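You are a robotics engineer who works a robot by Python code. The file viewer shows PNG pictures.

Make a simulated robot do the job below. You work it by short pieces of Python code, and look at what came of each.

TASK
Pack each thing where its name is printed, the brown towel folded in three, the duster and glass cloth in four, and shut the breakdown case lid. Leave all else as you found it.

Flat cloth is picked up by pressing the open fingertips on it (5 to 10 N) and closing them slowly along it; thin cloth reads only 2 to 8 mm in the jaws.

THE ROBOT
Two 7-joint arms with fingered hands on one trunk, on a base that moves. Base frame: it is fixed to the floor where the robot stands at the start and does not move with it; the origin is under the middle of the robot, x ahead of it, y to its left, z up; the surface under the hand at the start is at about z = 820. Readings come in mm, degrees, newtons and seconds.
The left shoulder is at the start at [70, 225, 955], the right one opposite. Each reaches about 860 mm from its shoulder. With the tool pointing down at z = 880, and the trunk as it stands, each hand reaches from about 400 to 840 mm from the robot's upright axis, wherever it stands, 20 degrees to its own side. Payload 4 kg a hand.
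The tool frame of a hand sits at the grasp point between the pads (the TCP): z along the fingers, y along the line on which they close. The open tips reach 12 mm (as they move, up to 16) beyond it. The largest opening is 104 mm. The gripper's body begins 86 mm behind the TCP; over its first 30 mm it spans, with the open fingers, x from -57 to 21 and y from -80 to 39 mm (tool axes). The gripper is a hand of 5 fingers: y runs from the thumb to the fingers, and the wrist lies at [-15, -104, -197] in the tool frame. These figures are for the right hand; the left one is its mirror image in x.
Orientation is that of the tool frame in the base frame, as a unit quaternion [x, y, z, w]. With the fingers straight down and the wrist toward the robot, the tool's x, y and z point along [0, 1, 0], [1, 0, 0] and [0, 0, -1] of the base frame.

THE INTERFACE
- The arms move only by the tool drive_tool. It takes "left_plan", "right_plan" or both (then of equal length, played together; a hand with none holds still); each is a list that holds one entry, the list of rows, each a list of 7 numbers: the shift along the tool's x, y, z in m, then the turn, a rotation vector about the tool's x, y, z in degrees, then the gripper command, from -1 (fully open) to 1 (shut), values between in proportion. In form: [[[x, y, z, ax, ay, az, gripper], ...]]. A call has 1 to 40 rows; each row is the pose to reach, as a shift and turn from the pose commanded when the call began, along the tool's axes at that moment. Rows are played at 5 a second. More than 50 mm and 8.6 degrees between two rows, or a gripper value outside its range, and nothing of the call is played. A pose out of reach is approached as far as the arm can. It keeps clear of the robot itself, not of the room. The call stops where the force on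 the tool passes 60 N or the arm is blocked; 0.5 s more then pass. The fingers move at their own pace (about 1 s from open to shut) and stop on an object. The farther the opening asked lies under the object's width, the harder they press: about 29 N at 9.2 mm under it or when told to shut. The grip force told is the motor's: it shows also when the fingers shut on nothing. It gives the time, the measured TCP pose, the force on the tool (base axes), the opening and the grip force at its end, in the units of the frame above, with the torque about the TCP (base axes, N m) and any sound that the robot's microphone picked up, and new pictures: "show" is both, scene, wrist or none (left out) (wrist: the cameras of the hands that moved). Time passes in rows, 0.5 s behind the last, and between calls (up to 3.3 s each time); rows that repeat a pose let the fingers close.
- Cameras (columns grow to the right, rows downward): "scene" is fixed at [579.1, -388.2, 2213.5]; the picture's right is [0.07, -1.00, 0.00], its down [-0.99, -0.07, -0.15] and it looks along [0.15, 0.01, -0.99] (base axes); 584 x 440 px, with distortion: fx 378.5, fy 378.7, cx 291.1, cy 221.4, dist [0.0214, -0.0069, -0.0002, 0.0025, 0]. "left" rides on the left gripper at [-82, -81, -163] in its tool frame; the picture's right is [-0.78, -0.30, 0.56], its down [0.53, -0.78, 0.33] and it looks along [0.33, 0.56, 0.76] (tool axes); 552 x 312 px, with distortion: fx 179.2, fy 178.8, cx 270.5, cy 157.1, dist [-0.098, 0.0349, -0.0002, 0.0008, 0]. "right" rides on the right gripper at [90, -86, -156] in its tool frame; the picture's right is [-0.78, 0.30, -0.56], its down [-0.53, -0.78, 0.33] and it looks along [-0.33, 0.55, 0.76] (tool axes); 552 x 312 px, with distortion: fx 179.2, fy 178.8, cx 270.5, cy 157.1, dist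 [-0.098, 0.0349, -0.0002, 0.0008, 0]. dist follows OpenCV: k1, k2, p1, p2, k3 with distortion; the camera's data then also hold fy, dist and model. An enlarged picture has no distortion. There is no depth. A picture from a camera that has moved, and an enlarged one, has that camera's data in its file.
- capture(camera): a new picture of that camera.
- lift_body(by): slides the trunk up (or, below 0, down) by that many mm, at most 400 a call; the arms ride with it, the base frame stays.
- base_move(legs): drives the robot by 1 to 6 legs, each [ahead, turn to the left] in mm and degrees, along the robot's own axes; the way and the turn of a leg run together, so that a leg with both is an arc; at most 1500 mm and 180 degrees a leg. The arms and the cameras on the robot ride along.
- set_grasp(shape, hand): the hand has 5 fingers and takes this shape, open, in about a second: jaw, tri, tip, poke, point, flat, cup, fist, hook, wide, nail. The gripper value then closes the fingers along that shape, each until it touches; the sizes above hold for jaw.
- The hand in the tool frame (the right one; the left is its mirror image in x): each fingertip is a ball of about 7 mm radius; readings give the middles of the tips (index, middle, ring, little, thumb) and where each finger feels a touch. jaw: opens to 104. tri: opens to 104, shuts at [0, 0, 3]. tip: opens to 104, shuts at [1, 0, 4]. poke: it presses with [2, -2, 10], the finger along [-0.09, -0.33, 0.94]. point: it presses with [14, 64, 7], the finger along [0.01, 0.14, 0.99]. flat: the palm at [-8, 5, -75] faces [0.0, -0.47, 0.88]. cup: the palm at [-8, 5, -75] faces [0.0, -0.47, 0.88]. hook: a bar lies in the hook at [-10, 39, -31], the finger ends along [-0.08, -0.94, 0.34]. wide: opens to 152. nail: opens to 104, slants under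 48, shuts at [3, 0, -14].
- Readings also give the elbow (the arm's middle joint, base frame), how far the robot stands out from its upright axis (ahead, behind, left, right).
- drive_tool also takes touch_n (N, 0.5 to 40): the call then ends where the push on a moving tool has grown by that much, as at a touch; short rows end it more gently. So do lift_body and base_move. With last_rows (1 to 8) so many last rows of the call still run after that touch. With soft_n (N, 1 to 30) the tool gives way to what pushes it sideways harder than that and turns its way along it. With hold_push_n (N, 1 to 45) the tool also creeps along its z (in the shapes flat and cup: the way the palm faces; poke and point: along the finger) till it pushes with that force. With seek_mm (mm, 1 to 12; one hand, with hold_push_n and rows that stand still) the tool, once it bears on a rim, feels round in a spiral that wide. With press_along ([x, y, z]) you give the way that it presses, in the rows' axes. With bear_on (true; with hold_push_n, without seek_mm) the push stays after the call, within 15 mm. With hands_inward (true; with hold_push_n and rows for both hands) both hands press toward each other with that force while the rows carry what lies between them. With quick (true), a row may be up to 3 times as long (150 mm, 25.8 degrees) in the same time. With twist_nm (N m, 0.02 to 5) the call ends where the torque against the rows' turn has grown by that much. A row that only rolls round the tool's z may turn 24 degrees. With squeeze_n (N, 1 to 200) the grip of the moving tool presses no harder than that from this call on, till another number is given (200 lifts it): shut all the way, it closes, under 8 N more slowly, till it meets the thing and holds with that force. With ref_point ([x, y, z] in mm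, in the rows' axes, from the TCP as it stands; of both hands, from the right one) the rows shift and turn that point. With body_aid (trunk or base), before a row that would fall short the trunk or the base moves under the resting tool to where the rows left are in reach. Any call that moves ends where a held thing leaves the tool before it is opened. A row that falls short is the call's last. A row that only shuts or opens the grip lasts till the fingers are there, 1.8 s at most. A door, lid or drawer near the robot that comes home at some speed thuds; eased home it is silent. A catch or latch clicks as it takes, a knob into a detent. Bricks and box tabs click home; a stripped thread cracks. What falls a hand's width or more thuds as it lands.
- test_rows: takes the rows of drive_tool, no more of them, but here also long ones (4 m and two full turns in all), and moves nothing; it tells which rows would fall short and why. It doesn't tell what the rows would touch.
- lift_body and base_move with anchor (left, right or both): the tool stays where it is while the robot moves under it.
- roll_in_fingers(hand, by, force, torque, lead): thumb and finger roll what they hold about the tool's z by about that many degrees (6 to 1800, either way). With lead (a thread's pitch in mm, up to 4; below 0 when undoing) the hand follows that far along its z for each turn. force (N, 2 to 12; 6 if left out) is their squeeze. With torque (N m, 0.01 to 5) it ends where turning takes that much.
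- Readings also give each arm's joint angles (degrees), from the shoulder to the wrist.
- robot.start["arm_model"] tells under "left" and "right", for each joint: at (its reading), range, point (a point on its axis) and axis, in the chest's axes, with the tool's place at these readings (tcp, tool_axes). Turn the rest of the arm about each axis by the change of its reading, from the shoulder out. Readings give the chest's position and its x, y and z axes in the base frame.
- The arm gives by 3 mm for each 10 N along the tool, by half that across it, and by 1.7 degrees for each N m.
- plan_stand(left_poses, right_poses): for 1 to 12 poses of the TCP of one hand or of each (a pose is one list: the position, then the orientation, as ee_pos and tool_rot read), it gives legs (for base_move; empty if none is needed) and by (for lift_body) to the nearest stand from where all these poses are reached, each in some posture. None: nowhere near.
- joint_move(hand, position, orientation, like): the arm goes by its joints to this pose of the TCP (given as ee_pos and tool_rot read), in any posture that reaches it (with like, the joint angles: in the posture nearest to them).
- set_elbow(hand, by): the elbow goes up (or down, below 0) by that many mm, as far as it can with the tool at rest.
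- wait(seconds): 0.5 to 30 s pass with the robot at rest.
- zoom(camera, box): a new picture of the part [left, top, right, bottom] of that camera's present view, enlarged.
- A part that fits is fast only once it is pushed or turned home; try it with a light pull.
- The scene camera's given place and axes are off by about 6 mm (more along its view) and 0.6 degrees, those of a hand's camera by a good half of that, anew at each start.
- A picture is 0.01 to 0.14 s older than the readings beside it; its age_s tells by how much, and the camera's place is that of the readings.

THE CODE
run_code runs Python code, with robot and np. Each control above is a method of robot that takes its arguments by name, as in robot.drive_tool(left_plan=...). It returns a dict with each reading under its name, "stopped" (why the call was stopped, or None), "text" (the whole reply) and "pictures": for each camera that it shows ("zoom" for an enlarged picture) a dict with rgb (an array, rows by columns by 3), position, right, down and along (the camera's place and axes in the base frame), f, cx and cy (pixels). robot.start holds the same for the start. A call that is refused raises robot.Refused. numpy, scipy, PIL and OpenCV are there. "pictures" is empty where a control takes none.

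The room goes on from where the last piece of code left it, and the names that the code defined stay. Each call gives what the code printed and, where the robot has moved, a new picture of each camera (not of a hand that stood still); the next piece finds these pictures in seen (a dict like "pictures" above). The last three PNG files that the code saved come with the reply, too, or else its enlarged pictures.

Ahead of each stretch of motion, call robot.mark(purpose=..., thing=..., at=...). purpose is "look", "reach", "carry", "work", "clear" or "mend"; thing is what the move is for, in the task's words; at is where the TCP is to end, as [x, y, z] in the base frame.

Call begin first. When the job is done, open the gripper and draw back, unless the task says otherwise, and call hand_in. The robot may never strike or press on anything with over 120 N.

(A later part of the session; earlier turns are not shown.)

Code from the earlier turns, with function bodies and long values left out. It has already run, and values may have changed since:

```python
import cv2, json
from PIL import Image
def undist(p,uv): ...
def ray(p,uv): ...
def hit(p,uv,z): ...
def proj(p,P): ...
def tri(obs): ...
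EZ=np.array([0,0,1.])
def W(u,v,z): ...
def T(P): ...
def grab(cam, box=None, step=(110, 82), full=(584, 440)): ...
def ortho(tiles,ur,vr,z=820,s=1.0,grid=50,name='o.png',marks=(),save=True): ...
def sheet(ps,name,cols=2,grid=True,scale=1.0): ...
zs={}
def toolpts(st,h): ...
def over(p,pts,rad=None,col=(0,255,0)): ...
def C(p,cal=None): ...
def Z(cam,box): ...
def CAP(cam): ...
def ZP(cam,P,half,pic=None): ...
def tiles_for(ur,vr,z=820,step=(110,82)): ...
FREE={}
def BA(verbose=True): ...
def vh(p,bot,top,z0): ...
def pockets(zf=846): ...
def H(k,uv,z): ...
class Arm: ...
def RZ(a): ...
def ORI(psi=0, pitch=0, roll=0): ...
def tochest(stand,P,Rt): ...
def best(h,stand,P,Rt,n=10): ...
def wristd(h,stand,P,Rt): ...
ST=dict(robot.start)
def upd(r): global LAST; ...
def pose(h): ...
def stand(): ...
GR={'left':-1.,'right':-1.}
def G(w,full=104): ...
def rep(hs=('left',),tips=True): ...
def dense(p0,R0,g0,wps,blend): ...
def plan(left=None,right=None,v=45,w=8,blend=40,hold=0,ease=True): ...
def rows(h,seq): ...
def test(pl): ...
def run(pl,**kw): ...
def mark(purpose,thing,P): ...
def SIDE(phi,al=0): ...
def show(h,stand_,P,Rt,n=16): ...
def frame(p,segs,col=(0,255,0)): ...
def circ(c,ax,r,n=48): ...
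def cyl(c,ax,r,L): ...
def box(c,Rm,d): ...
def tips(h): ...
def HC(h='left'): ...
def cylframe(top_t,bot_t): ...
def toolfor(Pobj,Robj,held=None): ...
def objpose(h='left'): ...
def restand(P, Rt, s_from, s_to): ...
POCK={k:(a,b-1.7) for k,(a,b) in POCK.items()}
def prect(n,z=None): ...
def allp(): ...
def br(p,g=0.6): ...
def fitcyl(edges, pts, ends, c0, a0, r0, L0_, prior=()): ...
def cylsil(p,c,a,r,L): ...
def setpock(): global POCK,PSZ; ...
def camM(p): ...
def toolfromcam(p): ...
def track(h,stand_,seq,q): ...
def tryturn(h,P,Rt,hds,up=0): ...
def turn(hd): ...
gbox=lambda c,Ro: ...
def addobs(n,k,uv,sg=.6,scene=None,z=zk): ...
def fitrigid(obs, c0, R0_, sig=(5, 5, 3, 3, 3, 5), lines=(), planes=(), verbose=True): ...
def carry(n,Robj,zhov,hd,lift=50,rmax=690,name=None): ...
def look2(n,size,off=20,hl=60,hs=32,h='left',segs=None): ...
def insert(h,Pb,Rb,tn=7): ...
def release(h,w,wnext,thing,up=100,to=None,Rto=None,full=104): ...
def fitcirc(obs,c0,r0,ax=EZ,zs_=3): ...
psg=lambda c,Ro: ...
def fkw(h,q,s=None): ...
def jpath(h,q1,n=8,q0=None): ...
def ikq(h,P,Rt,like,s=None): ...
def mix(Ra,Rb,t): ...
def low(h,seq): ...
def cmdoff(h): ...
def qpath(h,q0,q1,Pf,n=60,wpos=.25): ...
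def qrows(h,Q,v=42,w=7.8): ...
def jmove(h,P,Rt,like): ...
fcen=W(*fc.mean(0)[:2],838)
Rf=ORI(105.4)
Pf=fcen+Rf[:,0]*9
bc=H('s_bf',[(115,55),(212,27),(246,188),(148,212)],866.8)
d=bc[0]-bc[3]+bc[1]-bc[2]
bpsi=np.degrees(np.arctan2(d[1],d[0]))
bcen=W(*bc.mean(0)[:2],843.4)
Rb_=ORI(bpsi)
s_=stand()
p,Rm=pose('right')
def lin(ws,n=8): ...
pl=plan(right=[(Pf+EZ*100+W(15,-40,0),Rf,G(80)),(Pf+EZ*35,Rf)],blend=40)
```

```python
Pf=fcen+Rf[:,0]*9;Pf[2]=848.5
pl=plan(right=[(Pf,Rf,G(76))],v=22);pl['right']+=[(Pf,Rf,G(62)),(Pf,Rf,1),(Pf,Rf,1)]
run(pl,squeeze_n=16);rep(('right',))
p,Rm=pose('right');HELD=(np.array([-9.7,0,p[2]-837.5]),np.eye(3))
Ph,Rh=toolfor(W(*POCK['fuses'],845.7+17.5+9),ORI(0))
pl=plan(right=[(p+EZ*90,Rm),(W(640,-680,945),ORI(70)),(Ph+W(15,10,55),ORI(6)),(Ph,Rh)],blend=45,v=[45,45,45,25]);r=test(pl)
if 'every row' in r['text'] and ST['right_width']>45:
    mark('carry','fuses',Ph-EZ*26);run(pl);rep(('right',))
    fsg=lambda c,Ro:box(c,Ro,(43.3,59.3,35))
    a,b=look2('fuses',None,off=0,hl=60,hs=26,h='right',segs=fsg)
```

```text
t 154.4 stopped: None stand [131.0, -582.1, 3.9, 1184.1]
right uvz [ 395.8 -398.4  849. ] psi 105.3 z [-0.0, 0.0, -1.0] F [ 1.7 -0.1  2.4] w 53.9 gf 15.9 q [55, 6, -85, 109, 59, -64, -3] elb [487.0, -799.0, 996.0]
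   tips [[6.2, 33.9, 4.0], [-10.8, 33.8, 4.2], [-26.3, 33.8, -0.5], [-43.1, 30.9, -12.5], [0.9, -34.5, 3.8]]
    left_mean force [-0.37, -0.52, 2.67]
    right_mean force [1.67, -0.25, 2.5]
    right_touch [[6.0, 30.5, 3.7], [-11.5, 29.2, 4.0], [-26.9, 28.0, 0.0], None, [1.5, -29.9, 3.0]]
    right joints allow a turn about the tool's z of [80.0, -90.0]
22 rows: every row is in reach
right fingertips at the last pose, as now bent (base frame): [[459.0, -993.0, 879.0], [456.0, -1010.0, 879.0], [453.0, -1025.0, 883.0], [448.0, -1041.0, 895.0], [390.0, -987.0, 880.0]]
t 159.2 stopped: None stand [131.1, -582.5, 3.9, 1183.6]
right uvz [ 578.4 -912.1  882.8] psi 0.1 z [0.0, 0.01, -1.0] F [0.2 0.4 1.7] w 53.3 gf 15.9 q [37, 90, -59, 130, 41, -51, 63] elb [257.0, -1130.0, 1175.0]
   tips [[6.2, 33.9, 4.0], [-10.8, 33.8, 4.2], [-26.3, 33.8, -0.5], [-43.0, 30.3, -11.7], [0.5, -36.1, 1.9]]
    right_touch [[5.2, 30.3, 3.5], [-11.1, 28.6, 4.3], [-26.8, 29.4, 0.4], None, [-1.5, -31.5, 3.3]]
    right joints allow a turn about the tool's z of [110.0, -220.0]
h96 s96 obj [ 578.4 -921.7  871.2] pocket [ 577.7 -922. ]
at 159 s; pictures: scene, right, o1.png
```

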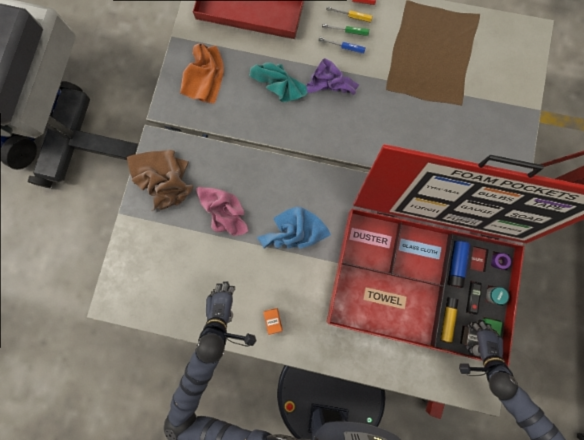

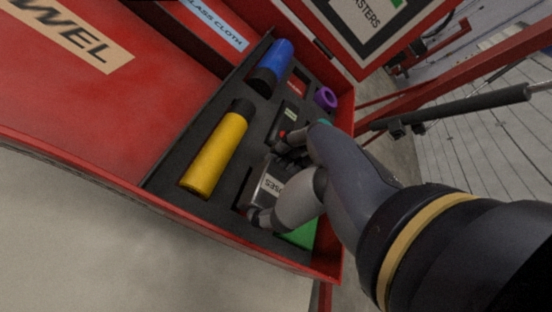

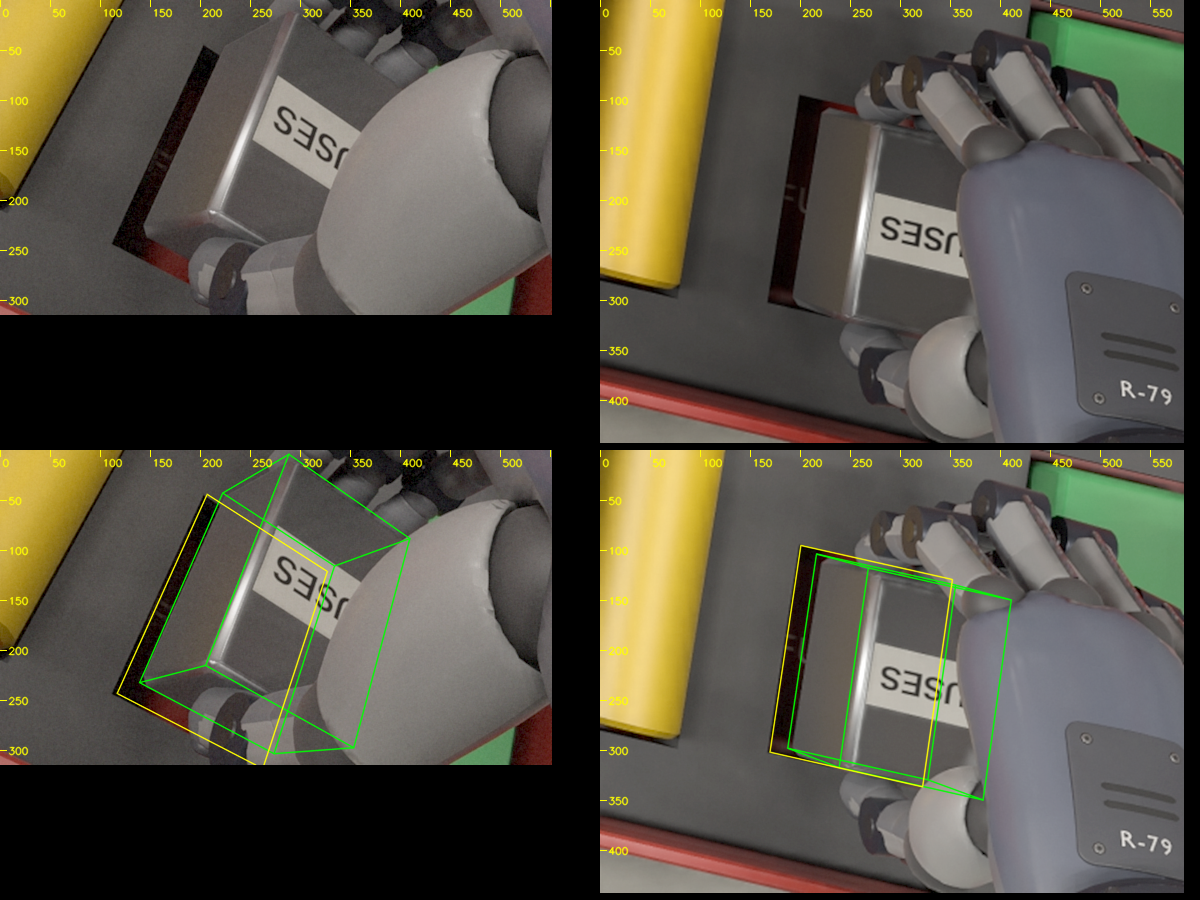

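```python
p,Rm=pose('right');Pb=p+W(.7,1.3,0);Pb[2]=857.3
insert('right',Pb,Rm);rep(('right',))
c,Ro=objpose('right');sheet([br(ZP('right',c,60)),br(ZP('scene',c,26),.75)],'o1.png')
s_=stand()
for hd in(20,28,36,44):
    s2=(s_[0],s_[1],hd,s_[3]);print(hd,'pick',show('right',s2,bcen+EZ*15,Rb_),'\n   place',show('right',s2,W(852,-914,865),ORI(0)))
```

```text
t 160.7 stopped: None stand [131.2, -582.5, 3.9, 1183.6]
right uvz [ 580.1 -910.4  857.3] psi 0.2 z [0.0, 0.01, -1.0] F [-0.4  1.1 -2.1] w 52.4 gf 15.9 q [34, 87, -61, 128, 36, -49, 66] elb [265.0, -1128.0, 1162.0]
   tips [[6.2, 33.9, 4.0], [-10.8, 33.8, 4.2], [-27.7, 33.9, 0.4], [-43.0, 30.3, -11.7], [0.5, -36.1, 1.9]]
    right_touch [[6.1, 30.0, 3.6], [-11.1, 29.5, 4.2], [-26.5, 29.2, 0.4], None, [-0.1, -30.0, 2.8]]
    right joints allow a turn about the tool's z of [110.0, -30.0]
20 pick [35, -19, -63, 85, -9, -99, 58] m3 elb[402, -591, 937] | [71, -12, -96, 85, -145, 90, -84] m10 elb[525, -582, 1080] 
   place [66, 76, -82, 81, 65, -42, 37] m63 elb[468, -1035, 1146] | [96, 4, 119, 81, 121, 50, 94] m27 elb[596, -699, 1206]
28 pick [93, -10, -116, 92, 55, -77, 117] m13 elb[549, -533, 1192] | [73, -4, -97, 92, -143, 93, -78] m19 elb[556, -564, 1087] 
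   place [75, 89, -96, 85, 67, -37, 39] m50 elb[475, -1028, 1175] | [100, 16, 122, 85, 121, 50, 86] m25 elb[622, -696, 1226]
36 pick [84, 3, -107, 99, 46, -88, 115] m26 elb[584, -529, 1144] | [70, 6, -93, 99, -146, 98, -77] m16 elb[578, -551, 1070] 
   place [83, 101, -106, 88, 69, -34, 37] m40 elb[475, -1016, 1184] | [106, 29, 123, 88, 119, 48, 78] m23 elb[643, -706, 1251]
44 pick [74, 14, -97, 106, 38, -99, 112] m16 elb[606, -524, 1094] | [67, 15, -90, 106, -148, 103, -74] m12 elb[598, -535, 1058] 
   place [98, 116, -115, 88, 69, -38, 29] m31 elb[461, -1002, 1157] | [3, 114, -68, 88, 158, 1, -20] m6 elb[552, -917, 1303]
at 161 s; pictures: scene, right, o1.png
```

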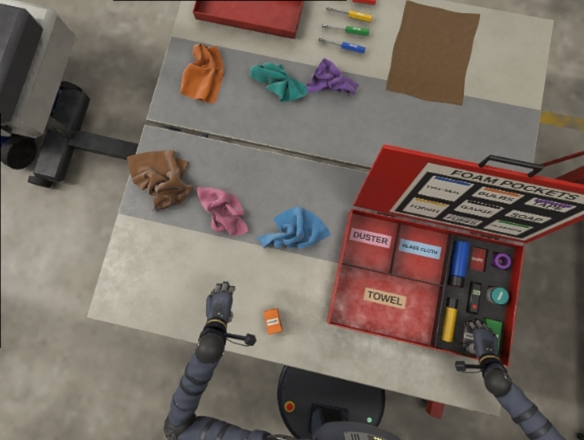

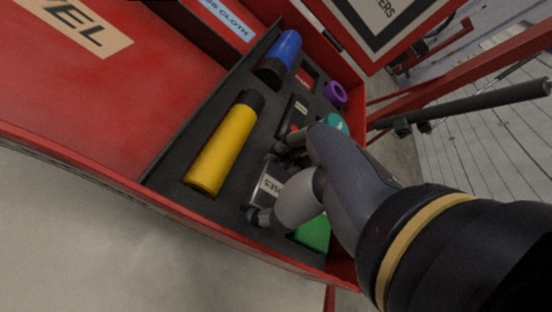

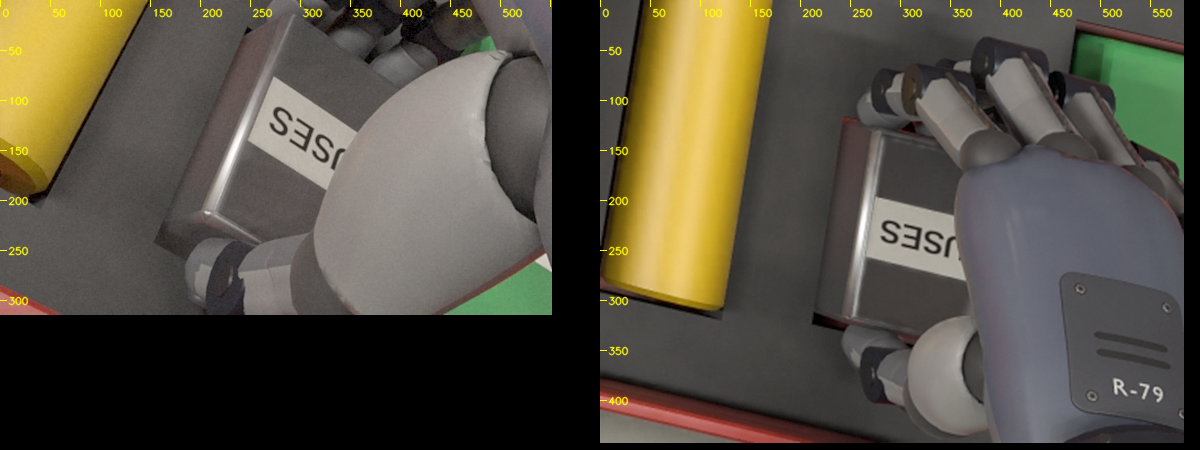

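```python
release('right',68,100,'fuses',to=W(660,-840,960));rep(('right',),False)
Pb_=bcen+Rb_[:,0]*9;Pb_[2]=855
mark('reach','bulbs',Pb_);turn(37);cmdoff('right')
pl=plan(right=[(Pb_+EZ*100+W(30,-30,0),Rb_),(Pb_+EZ*40,Rb_)],blend=40)
r=test(plan(right=[(Pb_+EZ*100+W(30,-30,0),Rb_),(Pb_,Rb_),(Pb_+EZ*95,Rb_),(W(780,-860,950),ORI(0)),(W(852,-914,910),ORI(0)),(W(852,-914,865),ORI(0))],blend=40))
print(track('right',stand(),pl['right'],ST['right_joint angles']))
if 'every row' in r['text']:
    run(pl);rep(('right',))
    zs['r18']=ZP('right',bcen+EZ*20,75)
    sheet([br(zs['r18'],.8),over(frame(br(zs['r18'],.8),box(bcen,Rb_,(49.5,79.8,46.8))),tips('right'),7)],'o1.png')
```

```text
t 163.2 stopped: None stand [131.2, -582.3, 3.9, 1184.2]
right uvz [ 659.9 -840.3  959.6] psi 0.3 z [-0.0, 0.01, -1.0] F [-1.   0.  -1.5] w 95.8 gf 0.0 q [54, 68, -54, 122, 51, -77, 55] elb [357.0, -1092.0, 1111.0]
    right joints allow a turn about the tool's z of [120.0, -210.0]
right commanded - measured [-0.3  0.1 -0.1] spread 0.5
31 rows: every row is in reach
right fingertips at the last pose, as now bent (base frame): [[749.0, -1043.0, 862.0], [747.0, -1061.0, 862.0], [746.0, -1077.0, 865.0], [741.0, -1091.0, 883.0], [636.0, -1030.0, 863.0]]
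(array([  60.7,    2.8,  -77.9,  100. ,   23.8, -108.1,   90.5]), np.float64(3.414676086882821), np.float64(0.28785571496712237), array([ 552.6, -549.4, 1026.3]))
t 168.5 stopped: None stand [130.9, -582.1, 36.1, 1184.1]
right uvz [ 474.3 -237.   894.4] psi 25.2 z [0.0, -0.0, -1.0] F [-0.1 -0.7 -1. ] w 95.8 gf 0.0 q [73, 4, -90, 100, 37, -101, 102] elb [578.0, -539.0, 1088.0]
   tips [[5.5, 56.7, 3.1], [-12.4, 57.5, 3.3], [-27.9, 57.9, -0.2], [-44.0, 56.4, -18.1], [0.1, -57.7, 1.6]]
    right joints allow a turn about the tool's z of [80.0, -240.0]
at 168 s; pictures: scene, right, left, o1.png
```

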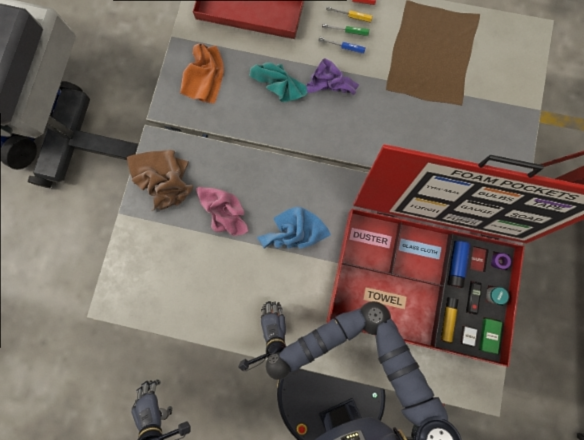

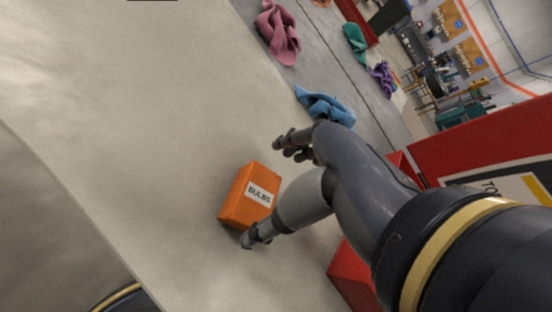

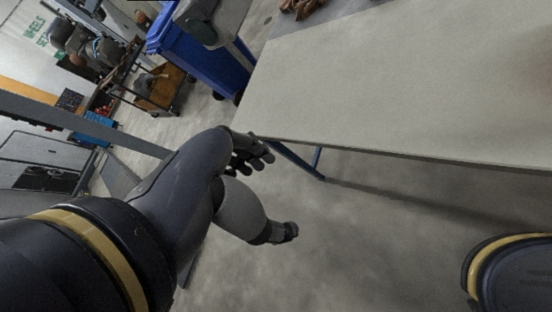

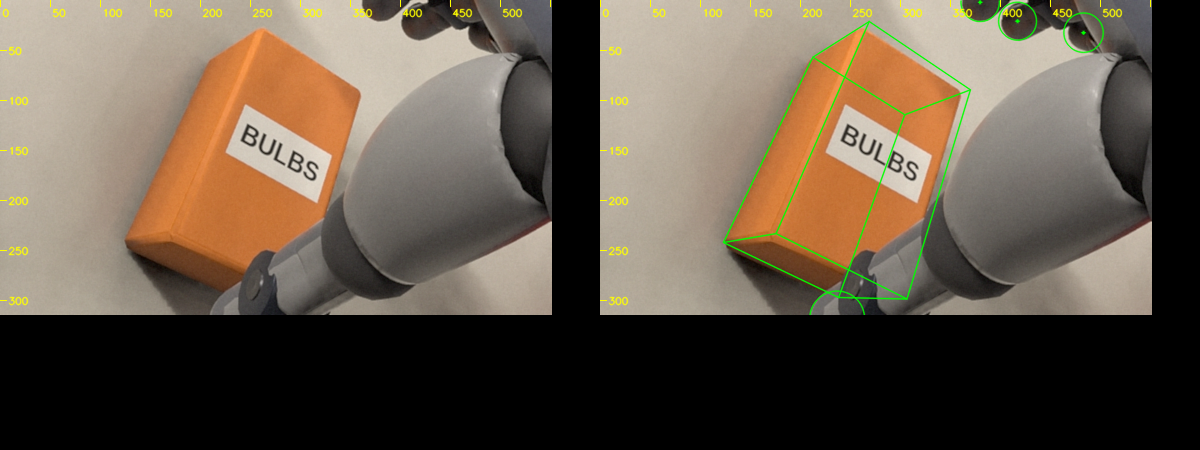

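```python
for i,uv in enumerate([(245,104),(332,156),(318,203),(225,151)]): FREE['bu%d'%i]['obs'].append((zs['r18'],uv,.5))
BA(False);setpock();Lb=np.array([FREE['bu%d'%i]['P'] for i in range(4)]);print(T(Lb))
zt=Lb[:,2].mean();bcen=Lb.mean(0);bcen[2]=(820+zt)/2;BL=[Rb_.T@(x-bcen) for x in Lb];hb=zt-820
print(T(bcen),H('s_bf',[(115,55),(212,27),(246,188),(148,212)],zt).mean(0))
Pb_=bcen+Rb_[:,0]*9;Pb_[2]=852.5
pl=plan(right=[(Pb_,Rb_,G(98))],v=22);pl['right']+=[(Pb_,Rb_,G(82)),(Pb_,Rb_,1),(Pb_,Rb_,1)]
run(pl,squeeze_n=16);rep(('right',))
p,Rm=pose('right');HELD=(np.array([-9.,0,p[2]-bcen[2]]),np.eye(3))
Ph,Rh=toolfor(W(*POCK['bulbs'],845.7+hb/2+10),ORI(0))
pl=plan(right=[(p+EZ*95,Rm),(W(790,-860,955),ORI(0)),(Ph+EZ*42,Rh),(Ph,Rh)],blend=35,v=[45,45,35,22]);r=test(pl)
if 'every row' in r['text'] and ST['right_width']>65:
    mark('carry','bulbs',Ph-EZ*29);run(pl);rep(('right',))
    bsg=lambda c,Ro:box(c,Ro,(49.3,79.6,hb))+[[c+Ro@BL[i%4] for i in range(5)]]
    a,b=look2('bulbs',None,off=0,hl=75,hs=26,h='right',segs=bsg)
```

```text
known right (352, 182) [-1.7 -1. ]
known left (298, 168) [-2.3 -0. ]
known left (162, 240) [-1.9 -0.4]
scene [0.66, -2.34, -16.65, -0.01, -0.4, 1.0]
left [-1.13, -2.75, 0.69, -0.3, -0.02, 0.09]
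right [-2.97, 2.42, 4.12, -0.38, 0.03, -0.3]
{'tyre': [817.4, -851.9, 163.5, 53.4], 'bulbs': [852.2, -922.7, 83.6, 53.2], 'tape': [861.6, -994.7, 58.1, 57.6], 'torch': [617.7, -850.9, 153.9, 39.5], 'fuses': [577.5, -921.9, 63.5, 47.3], 'plasters': [597.3, -993.8, 112.9, 59.4], 'gauge': [712.4, -922.3, 113.3, 39.5], 'soap': [737.1, -994.4, 59.5, 59.2]}
[[ 477.2 -224.4  865.1]
 [ 493.2 -259.   865.9]
 [ 476.8 -266.5  866.5]
 [ 460.5 -231.8  866.1]]
[ 476.9 -245.4  843. ] [ 478.  -245.9  865.9]
t 171.0 stopped: None stand [130.9, -582.0, 36.1, 1184.1]
right uvz [ 473.1 -237.8  852.5] psi 25.2 z [0.0, -0.0, -1.0] F [-0.1  0.5 -1.4] w 79.4 gf 15.6 q [69, 4, -93, 98, 33, -98, 103] elb [571.0, -544.0, 1065.0]
   tips [[5.9, 45.4, 4.2], [-10.8, 45.4, 4.6], [-27.1, 44.4, -0.5], [-43.5, 43.0, -12.6], [0.7, -44.7, 3.5]]
    left_mean force [-0.86, -0.45, 2.84]
    right_mean force [-0.39, 0.47, -0.63]
    right_touch [[5.6, 40.2, 3.7], [-11.2, 40.0, 4.8], [-26.5, 39.3, 0.0], None, [-0.5, -39.6, 4.8]]
    right joints allow a turn about the tool's z of [90.0, -210.0]
23 rows: every row is in reach
right fingertips at the last pose, as now bent (base frame): [[736.0, -1042.0, 881.0], [734.0, -1059.0, 881.0], [730.0, -1075.0, 885.0], [726.0, -1090.0, 898.0], [646.0, -1033.0, 881.0]]
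t 176.0 stopped: None stand [131.1, -582.5, 36.1, 1184.9]
right uvz [ 849.6 -915.4  885. ] psi -0.2 z [-0.0, 0.0, -1.0] F [-1.6  0.6 -0.7] w 81.2 gf 16.0 q [80, 103, -101, 89, 71, -36, 36] elb [468.0, -1019.0, 1191.0]
   tips [[5.9, 45.4, 4.2], [-10.8, 45.4, 4.6], [-28.1, 46.1, -0.3], [-43.5, 43.0, -12.6], [1.1, -45.0, 3.5]]
    right_touch [[5.9, 41.0, 4.4], [-11.2, 41.1, 3.8], [-27.8, 40.3, 0.1], None, [0.9, -38.8, 1.2]]
    right joints allow a turn about the tool's z of [150.0, -10.0]
h99 s99 obj [ 849.6 -924.4  875.4] pocket [ 852.2 -922.7]
at 176 s; pictures: scene, right, o1.png
```

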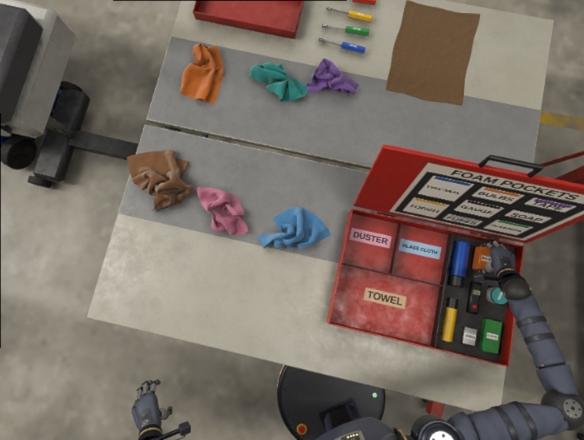

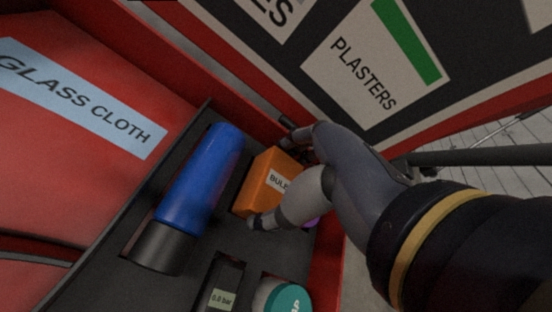

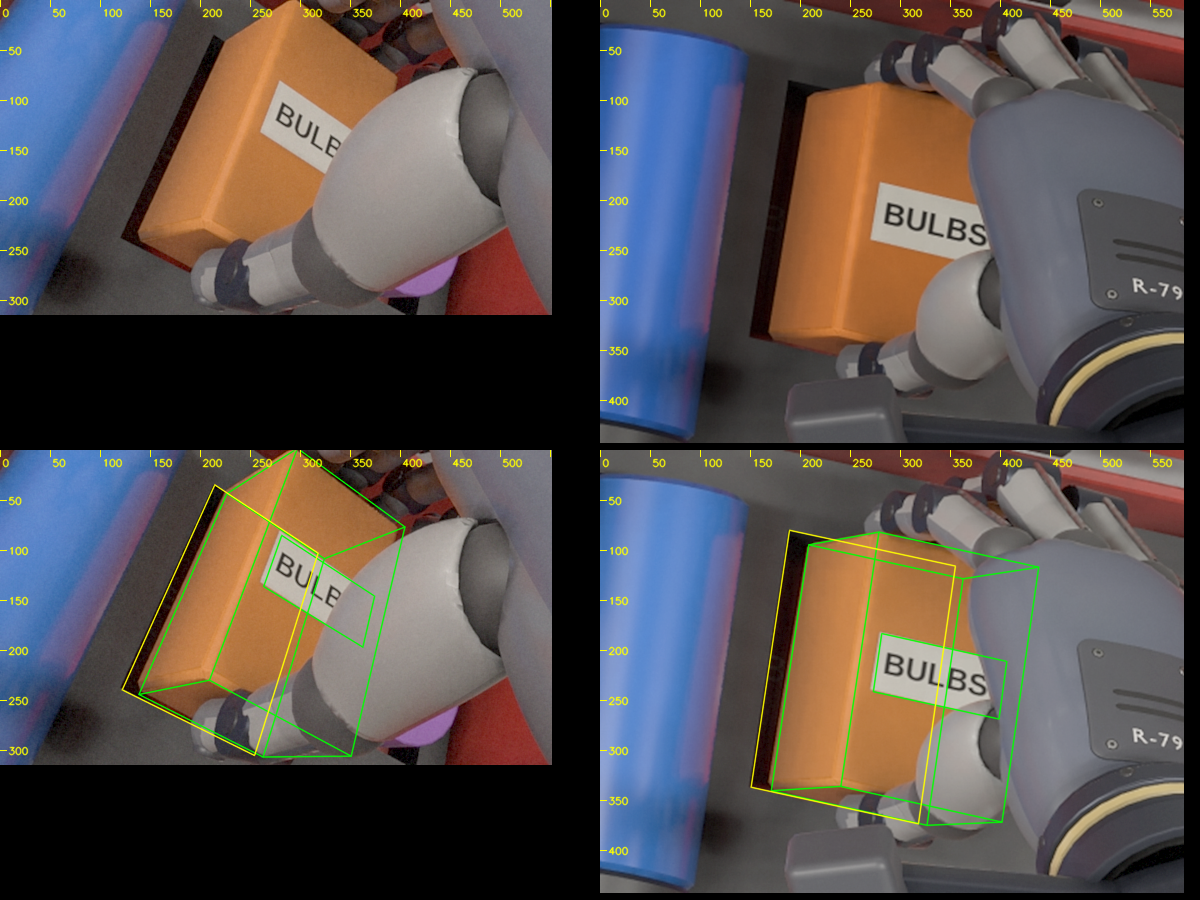

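```python
p,Rm=pose('right');Pb=p+W(2.0,1.0,0);Pb[2]=859
def insert(h,Pb,Rb,tn=7,dz=2):
    p,Rm=pose(h);Pa=Pb.copy();Pa[2]=p[2]-dz
    n=max(2,int(np.ceil((Pa[2]-Pb[2])/7)))
    seq=[(Pa,Rb,GR[h])]+[(Pa+(Pb-Pa)*i/n,Rb,GR[h]) for i in range(1,n+1)]
    if 'every row' not in test({h:seq})['text']: return
    return run({h:seq},touch_n=tn)
insert('right',Pb,Rm,dz=0);rep(('right',))
a,b=look2('bulbs',None,off=0,hl=75,hs=26,h='right',segs=bsg)
```

```text
5 rows: every row is in reach
right fingertips at the last pose, as now bent (base frame): [[738.0, -1041.0, 855.0], [736.0, -1058.0, 855.0], [733.0, -1075.0, 859.0], [728.0, -1089.0, 872.0], [648.0, -1031.0, 855.0]]
t 177.6 stopped: None stand [131.2, -582.3, 36.1, 1183.6]
right uvz [ 851.7 -914.4  858.5] psi -0.2 z [-0.0, 0.0, -1.0] F [ 0.4 -1.3 -0.3] w 79.7 gf 16.3 q [80, 101, -106, 87, 69, -32, 38] elb [477.0, -1013.0, 1186.0]
   tips [[5.7, 45.1, 5.1], [-10.8, 45.4, 4.6], [-28.1, 46.1, -0.3], [-43.5, 43.0, -12.6], [-0.7, -44.7, 4.1]]
    right_touch [[6.1, 40.2, 5.6], [-10.6, 39.6, 4.4], [-28.3, 39.9, -0.1], None, [-0.3, -39.9, 4.4]]
    right joints allow a turn about the tool's z of [150.0, 0.0]
h101 s101 obj [ 851.6 -923.4  848.9] pocket [ 852.2 -922.7]
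at 178 s; pictures: scene, right, o1.png
```

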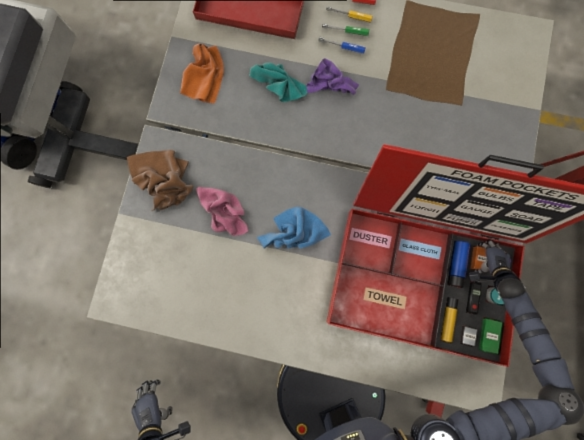

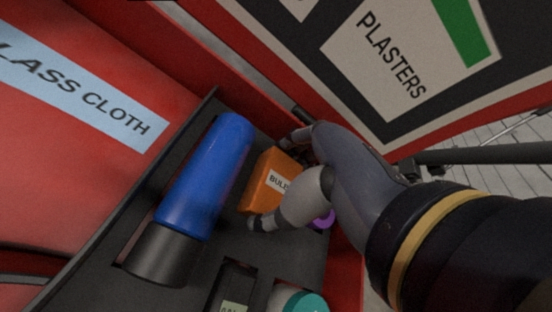

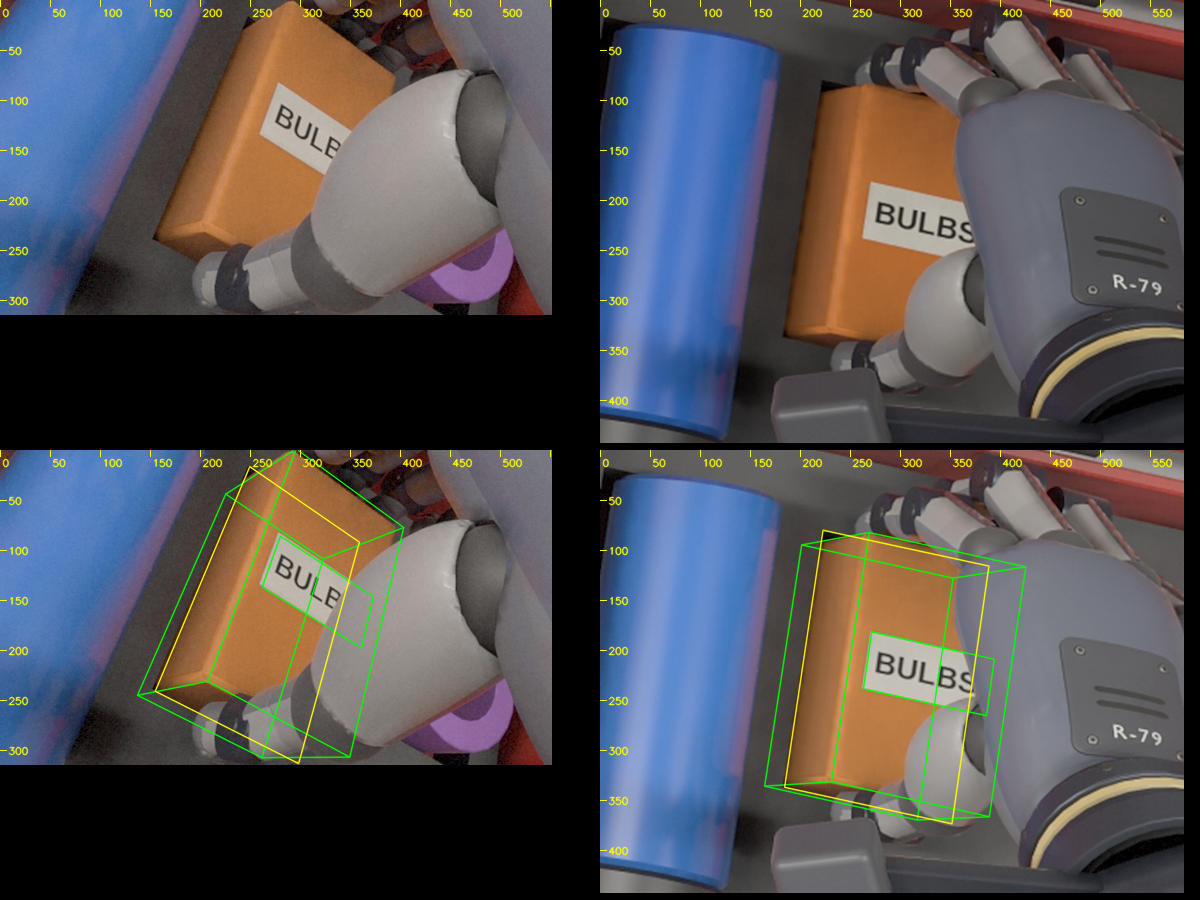

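```python
release('right',86,70,'bulbs',to=W(650,-530,1000),Rto=ORI(35));rep(('left','right'),False)
cB=ZP('scene',W(890,300,840),44);cP=ZP('scene',W(825,35,835),36);cU=ZP('scene',W(815,-250,835),40)
def big(p,name,f=2,g=.8):
    im=cv2.resize(np.ascontiguousarray(br(p,g)['rgb']),None,fx=f,fy=f,interpolation=cv2.INTER_CUBIC)
    for x in range(0,p['rgb'].shape[1],50): cv2.line(im,(x*f,0),(x*f,8),(255,255,0),1);cv2.putText(im,str(x),(x*f+2,20),cv2.FONT_HERSHEY_SIMPLEX,0.4,(255,255,0),1,cv2.LINE_AA)
    for y in range(50,p['rgb'].shape[0],50): cv2.line(im,(0,y*f),(8,y*f),(255,255,0),1);cv2.putText(im,str(y),(10,y*f+4),cv2.FONT_HERSHEY_SIMPLEX,0.4,(255,255,0),1,cv2.LINE_AA)
    Image.fromarray(im).save(name)
def top(ur,vr,name,z=825,s=3.0,grid=20,g=.8,marks=()):
    tl_=[br(p,g) for p in tiles_for(ur,vr,z,step=(60,45))];return ortho(tl_,ur,vr,z,s,grid,name,marks)
_=top((740,1040),(140,470),'o1.png');_=top((720,930),(-100,180),'o2.png',s=3.6);_=top((700,930),(-400,-90),'o3.png',s=3.4)
```

```text
t 181.3 stopped: None stand [131.0, -582.2, 36.1, 1184.1]
left uvz [ 206.3   28.8 1011. ] psi 44.0 z [0.0, -0.0, -1.0] F [-0.4 -0.7  2.8] w 69.8 gf 0.0 q [-11, 64, 35, 125, 62, -89, 24] elb [-130.0, -123.0, 1046.0]
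right uvz [ 650.1 -529.5 1002.2] psi 35.0 z [-0.0, 0.0, -1.0] F [ 0.7 -1.5 -1.7] w 67.3 gf 0.1 q [90, 74, -87, 135, 60, -75, 66] elb [591.0, -912.0, 1186.0]
    right joints allow a turn about the tool's z of [120.0, -230.0]
at 181 s; pictures: scene, right, o1.png, o2.png, o3.png
```

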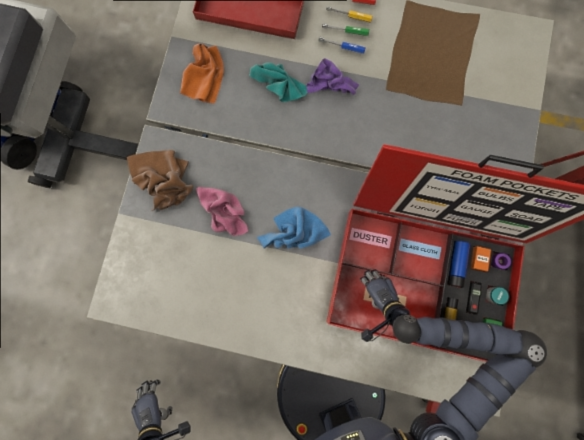

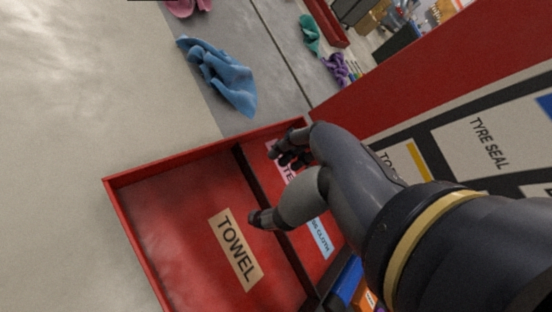

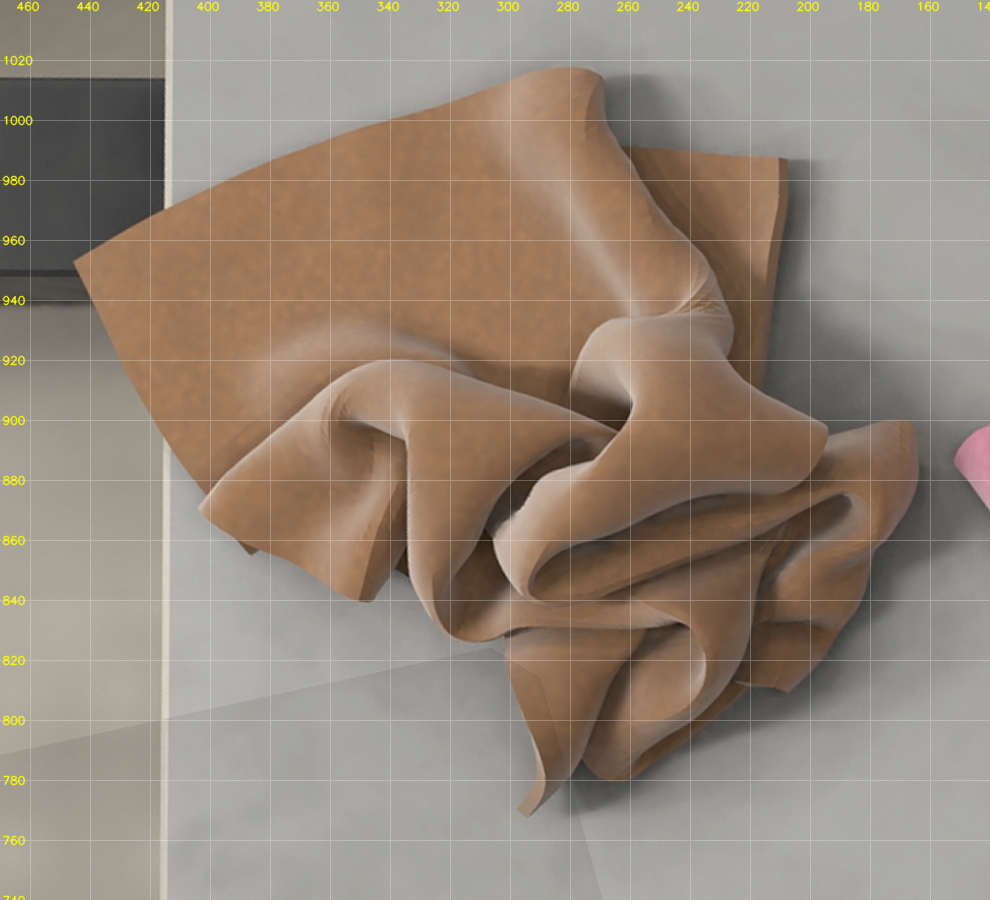

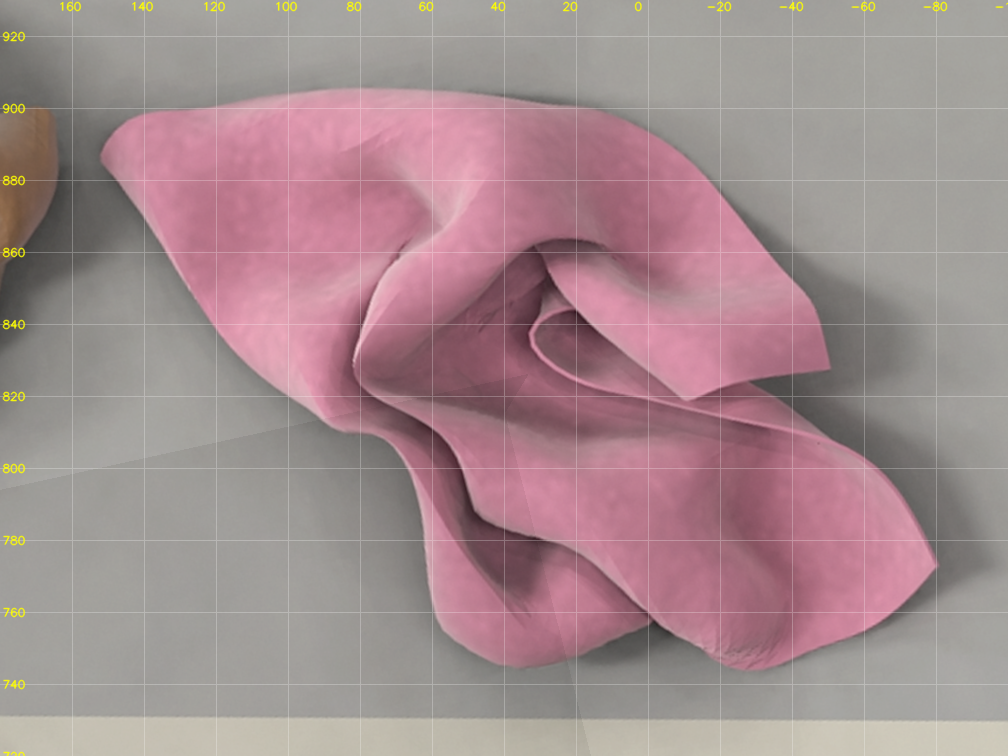

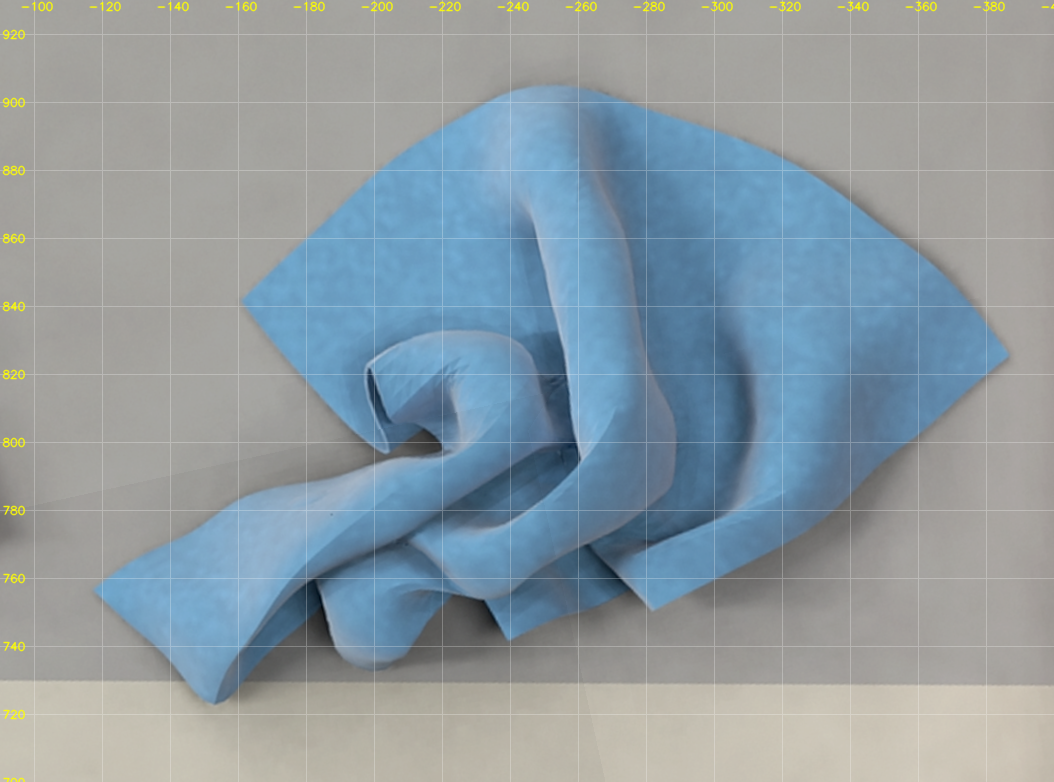

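```python
s_=stand();tgt=np.array([165,-275]);d=tgt-np.array(s_[:2]);ang=np.degrees(np.arctan2(d[1],d[0]))
mark('reach','glass cloth',W(830,-275,830))
upd(robot.base_move(legs=[[0,float(ang-s_[2])],[float(np.linalg.norm(d)),0],[0,float(-ang)]]));rep(('left','right'),False);print(LAST['text'][-300:])
```

```text
t 189.2 stopped: None stand [160.8, -278.1, 0.9, 1184.1]
left uvz [ 573.5  178.2 1010.8] psi 8.9 z [0.0, -0.0, -1.0] F [-0.  -1.   2.4] w 69.8 gf 0.1 q [-11, 63, 35, 125, 62, -89, 24] elb [213.0, 248.0, 1046.0]
right uvz [ 615.2 -534.7 1001.8] psi -0.2 z [-0.0, 0.0, -1.0] F [ 1.2 -1.2 -2. ] w 69.8 gf 0.1 q [90, 75, -87, 135, 60, -75, 66] elb [346.0, -814.0, 1185.0]
 65.5]
right_elbow: [210.0, -859.0, 1185.0]
trunk travel left (down, up): [-679.0, 261.0]
robot x, y, heading: [114.1, -301.7, -8.5]
stands out: [520.0, 270.0, 600.0, 600.0]
chest position: [113.7, -300.4, 1184.1]
chest axes: [[0.9893, -0.1461, 0.0], [0.1461, 0.9893, -0.0003], [0.0001, 0.0003, 1.0]]
at 189 s; pictures: scene, right, left
```

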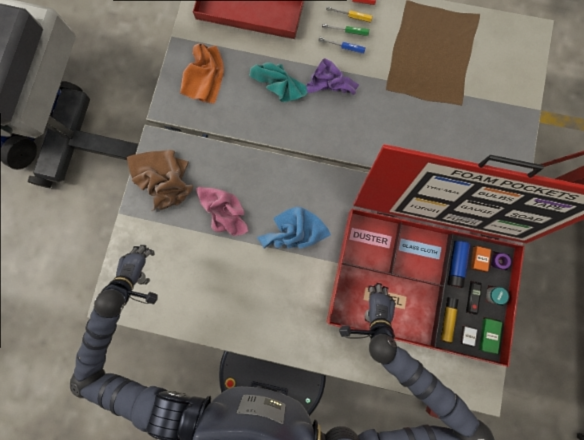

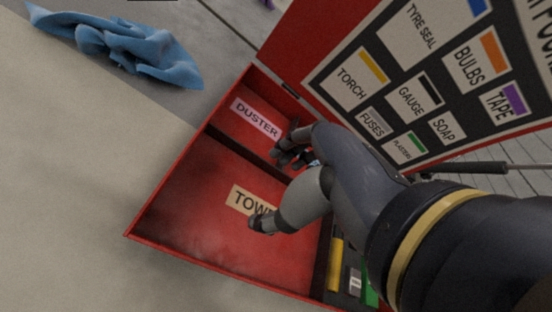

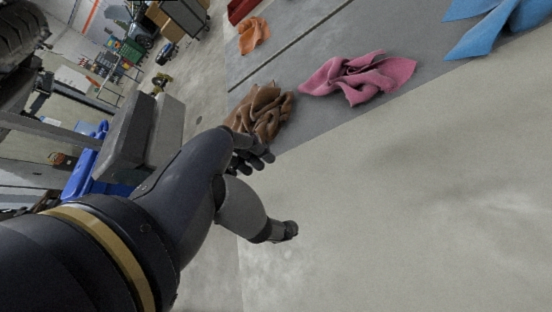

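```python
zs['r20']=ZP('right',W(815,-280,835),100);zs['l20']=ZP('left',W(825,35,835),70);zs['r20b']=ZP('right',W(815,-360,830),46);zs['l20b']=ZP('left',W(880,300,840),60)
sheet([br(zs[k],.7) for k in('r20','r20b','l20','l20b')],'o1.png')
big(cU,'o2.png')
```

```text
at 189 s; pictures: o1.png, o2.png
```

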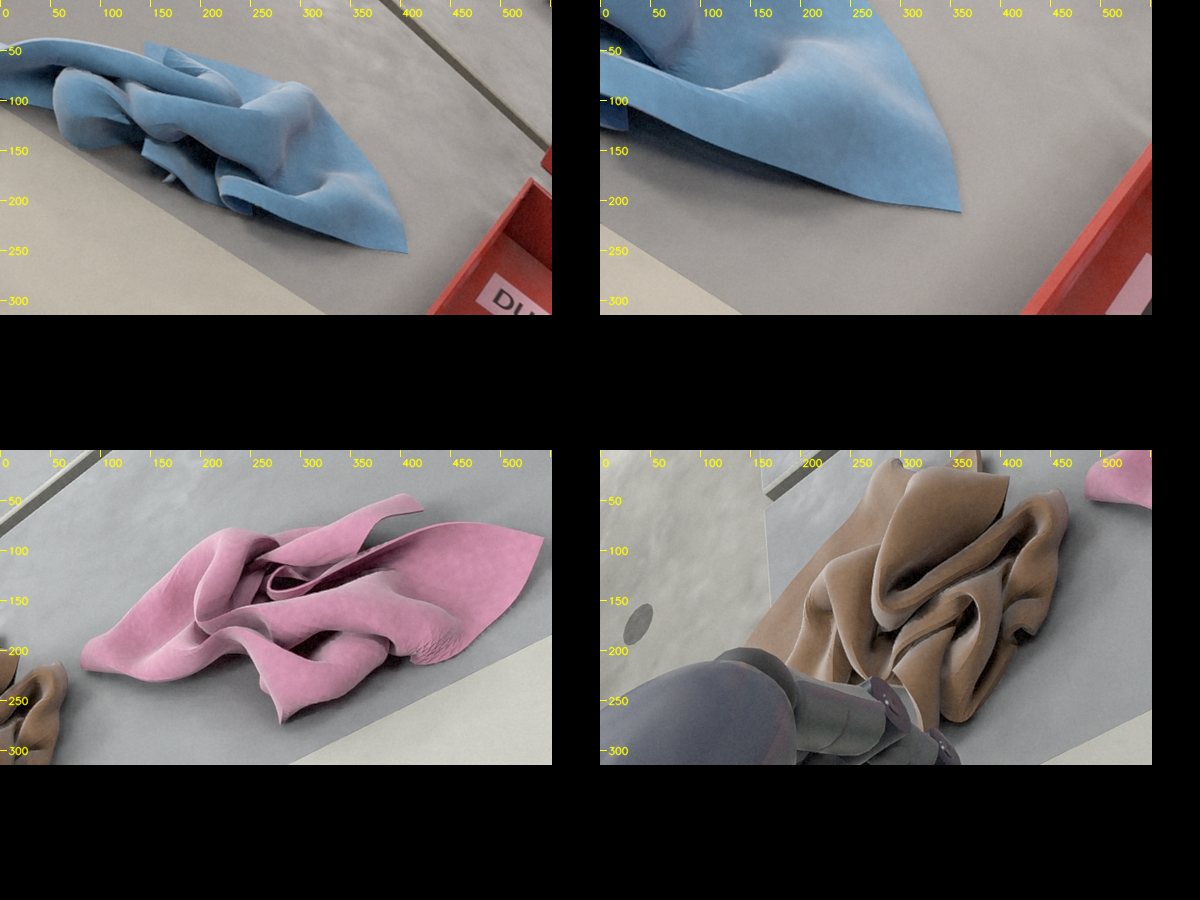

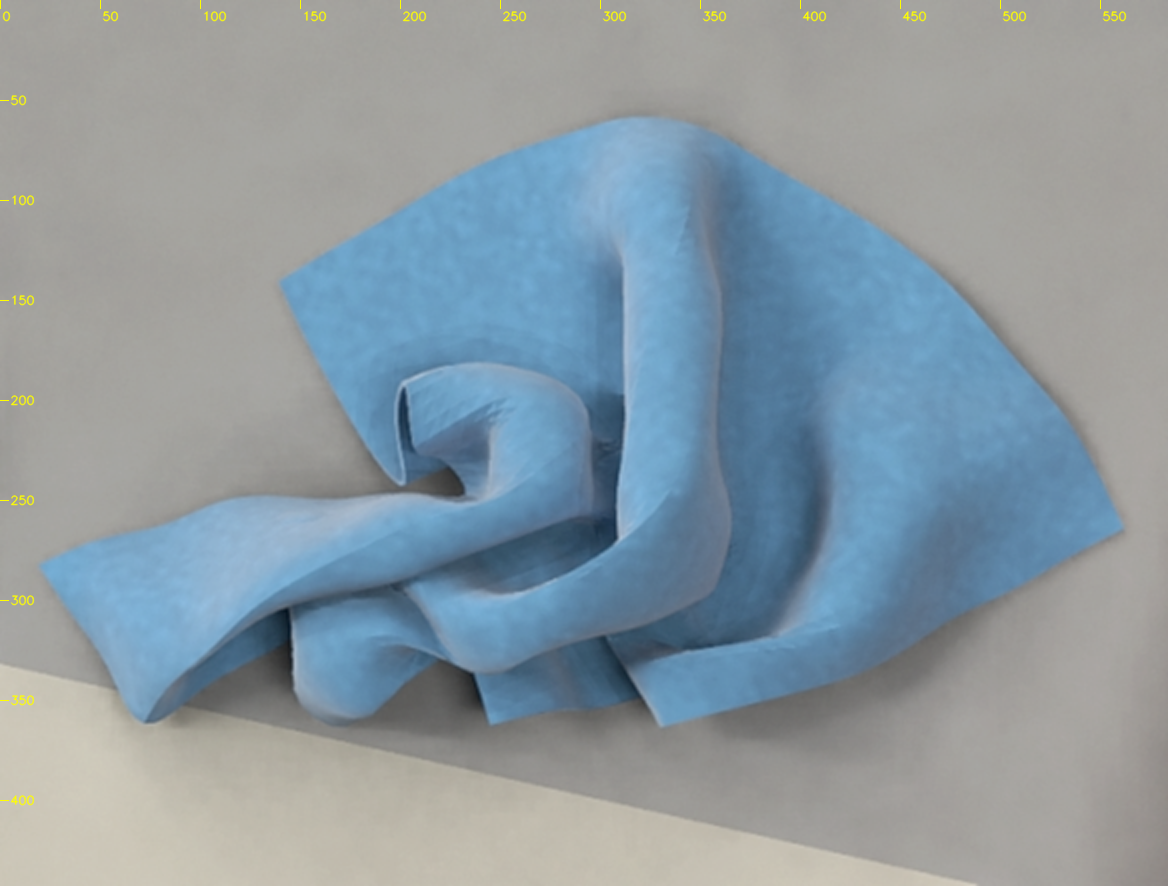

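```python
cA=hit(cU,(140,141),821);cBc=hit(cU,(562,264),821.5);print(T(cA),T(cBc),tri([(cU,(562,264)),(zs['r20b'],(361,213))]),T(tri([(cU,(562,264)),(zs['r20b'],(361,213))])[0]),T(tri([(cU,(140,141)),(zs['r20'],(144,42))])[0]))
def D2(a): return W(np.cos(np.radians(a)),np.sin(np.radians(a)),0)
RA=ORI(42);PA=cA+D2(-44)*16-D2(46)*24;PA[2]=832
mark('reach','glass cloth',PA)
Pp_=PA+D2(46)*14+EZ*38
pl=plan(left=[(Pp_+W(-40,50,60),RA,G(32,152)),(Pp_,RA)],blend=60);r=test(pl);print(track('left',stand(),pl['left'],ST['left_joint angles']))
if 'every row' in r['text']:
    run(pl);rep()
    zs['l21']=ZP('left',PA,75);zs['s21']=ZP('scene',PA,30)
    sheet([over(br(zs[k],.75),tips('left'),7) for k in('l21','s21')],'o1.png')
```

```text
[ 842.  -161.1  821. ] [ 826.1 -386.9  821.5] (array([ 753. , -515.8,  820. ]), array([0.4, 0.4])) [ 826.4 -387.3  820. ] [ 842.5 -160.9  818.6]
12 rows: every row is in reach
left fingertips at the last pose, as now bent (base frame): [[845.0, -296.0, 865.0], [836.0, -282.0, 865.0], [828.0, -268.0, 869.0], [820.0, -255.0, 882.0], [770.0, -337.0, 866.0]]
(array([ 61.3,   4.2, -56.8,  59.5,  12.7, -93.5,  80.7]), np.float64(7.964594078088027), np.float64(0.10139074750804866), array([ 521.8,  -40. , 1035. ]))
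t 192.9 stopped: None stand [160.8, -278.6, 1.0, 1184.3]
left uvz [ 846.6 -179.1  868.9] psi 42.1 z [-0.0, -0.0, -1.0] F [-1.2  1.   1.2] w 32.2 gf 0.2 q [59, 3, -52, 59, 8, -94, 78] elb [516.0, -47.0, 1026.0]
   tips [[-5.5, 22.9, 4.6], [10.8, 22.3, 4.1], [26.9, 22.9, -0.8], [42.2, 25.1, -12.3], [0.1, -24.0, 1.8]]
    left joints allow a turn about the tool's z of [120.0, -30.0]
at 193 s; pictures: scene, left, o1.png
```

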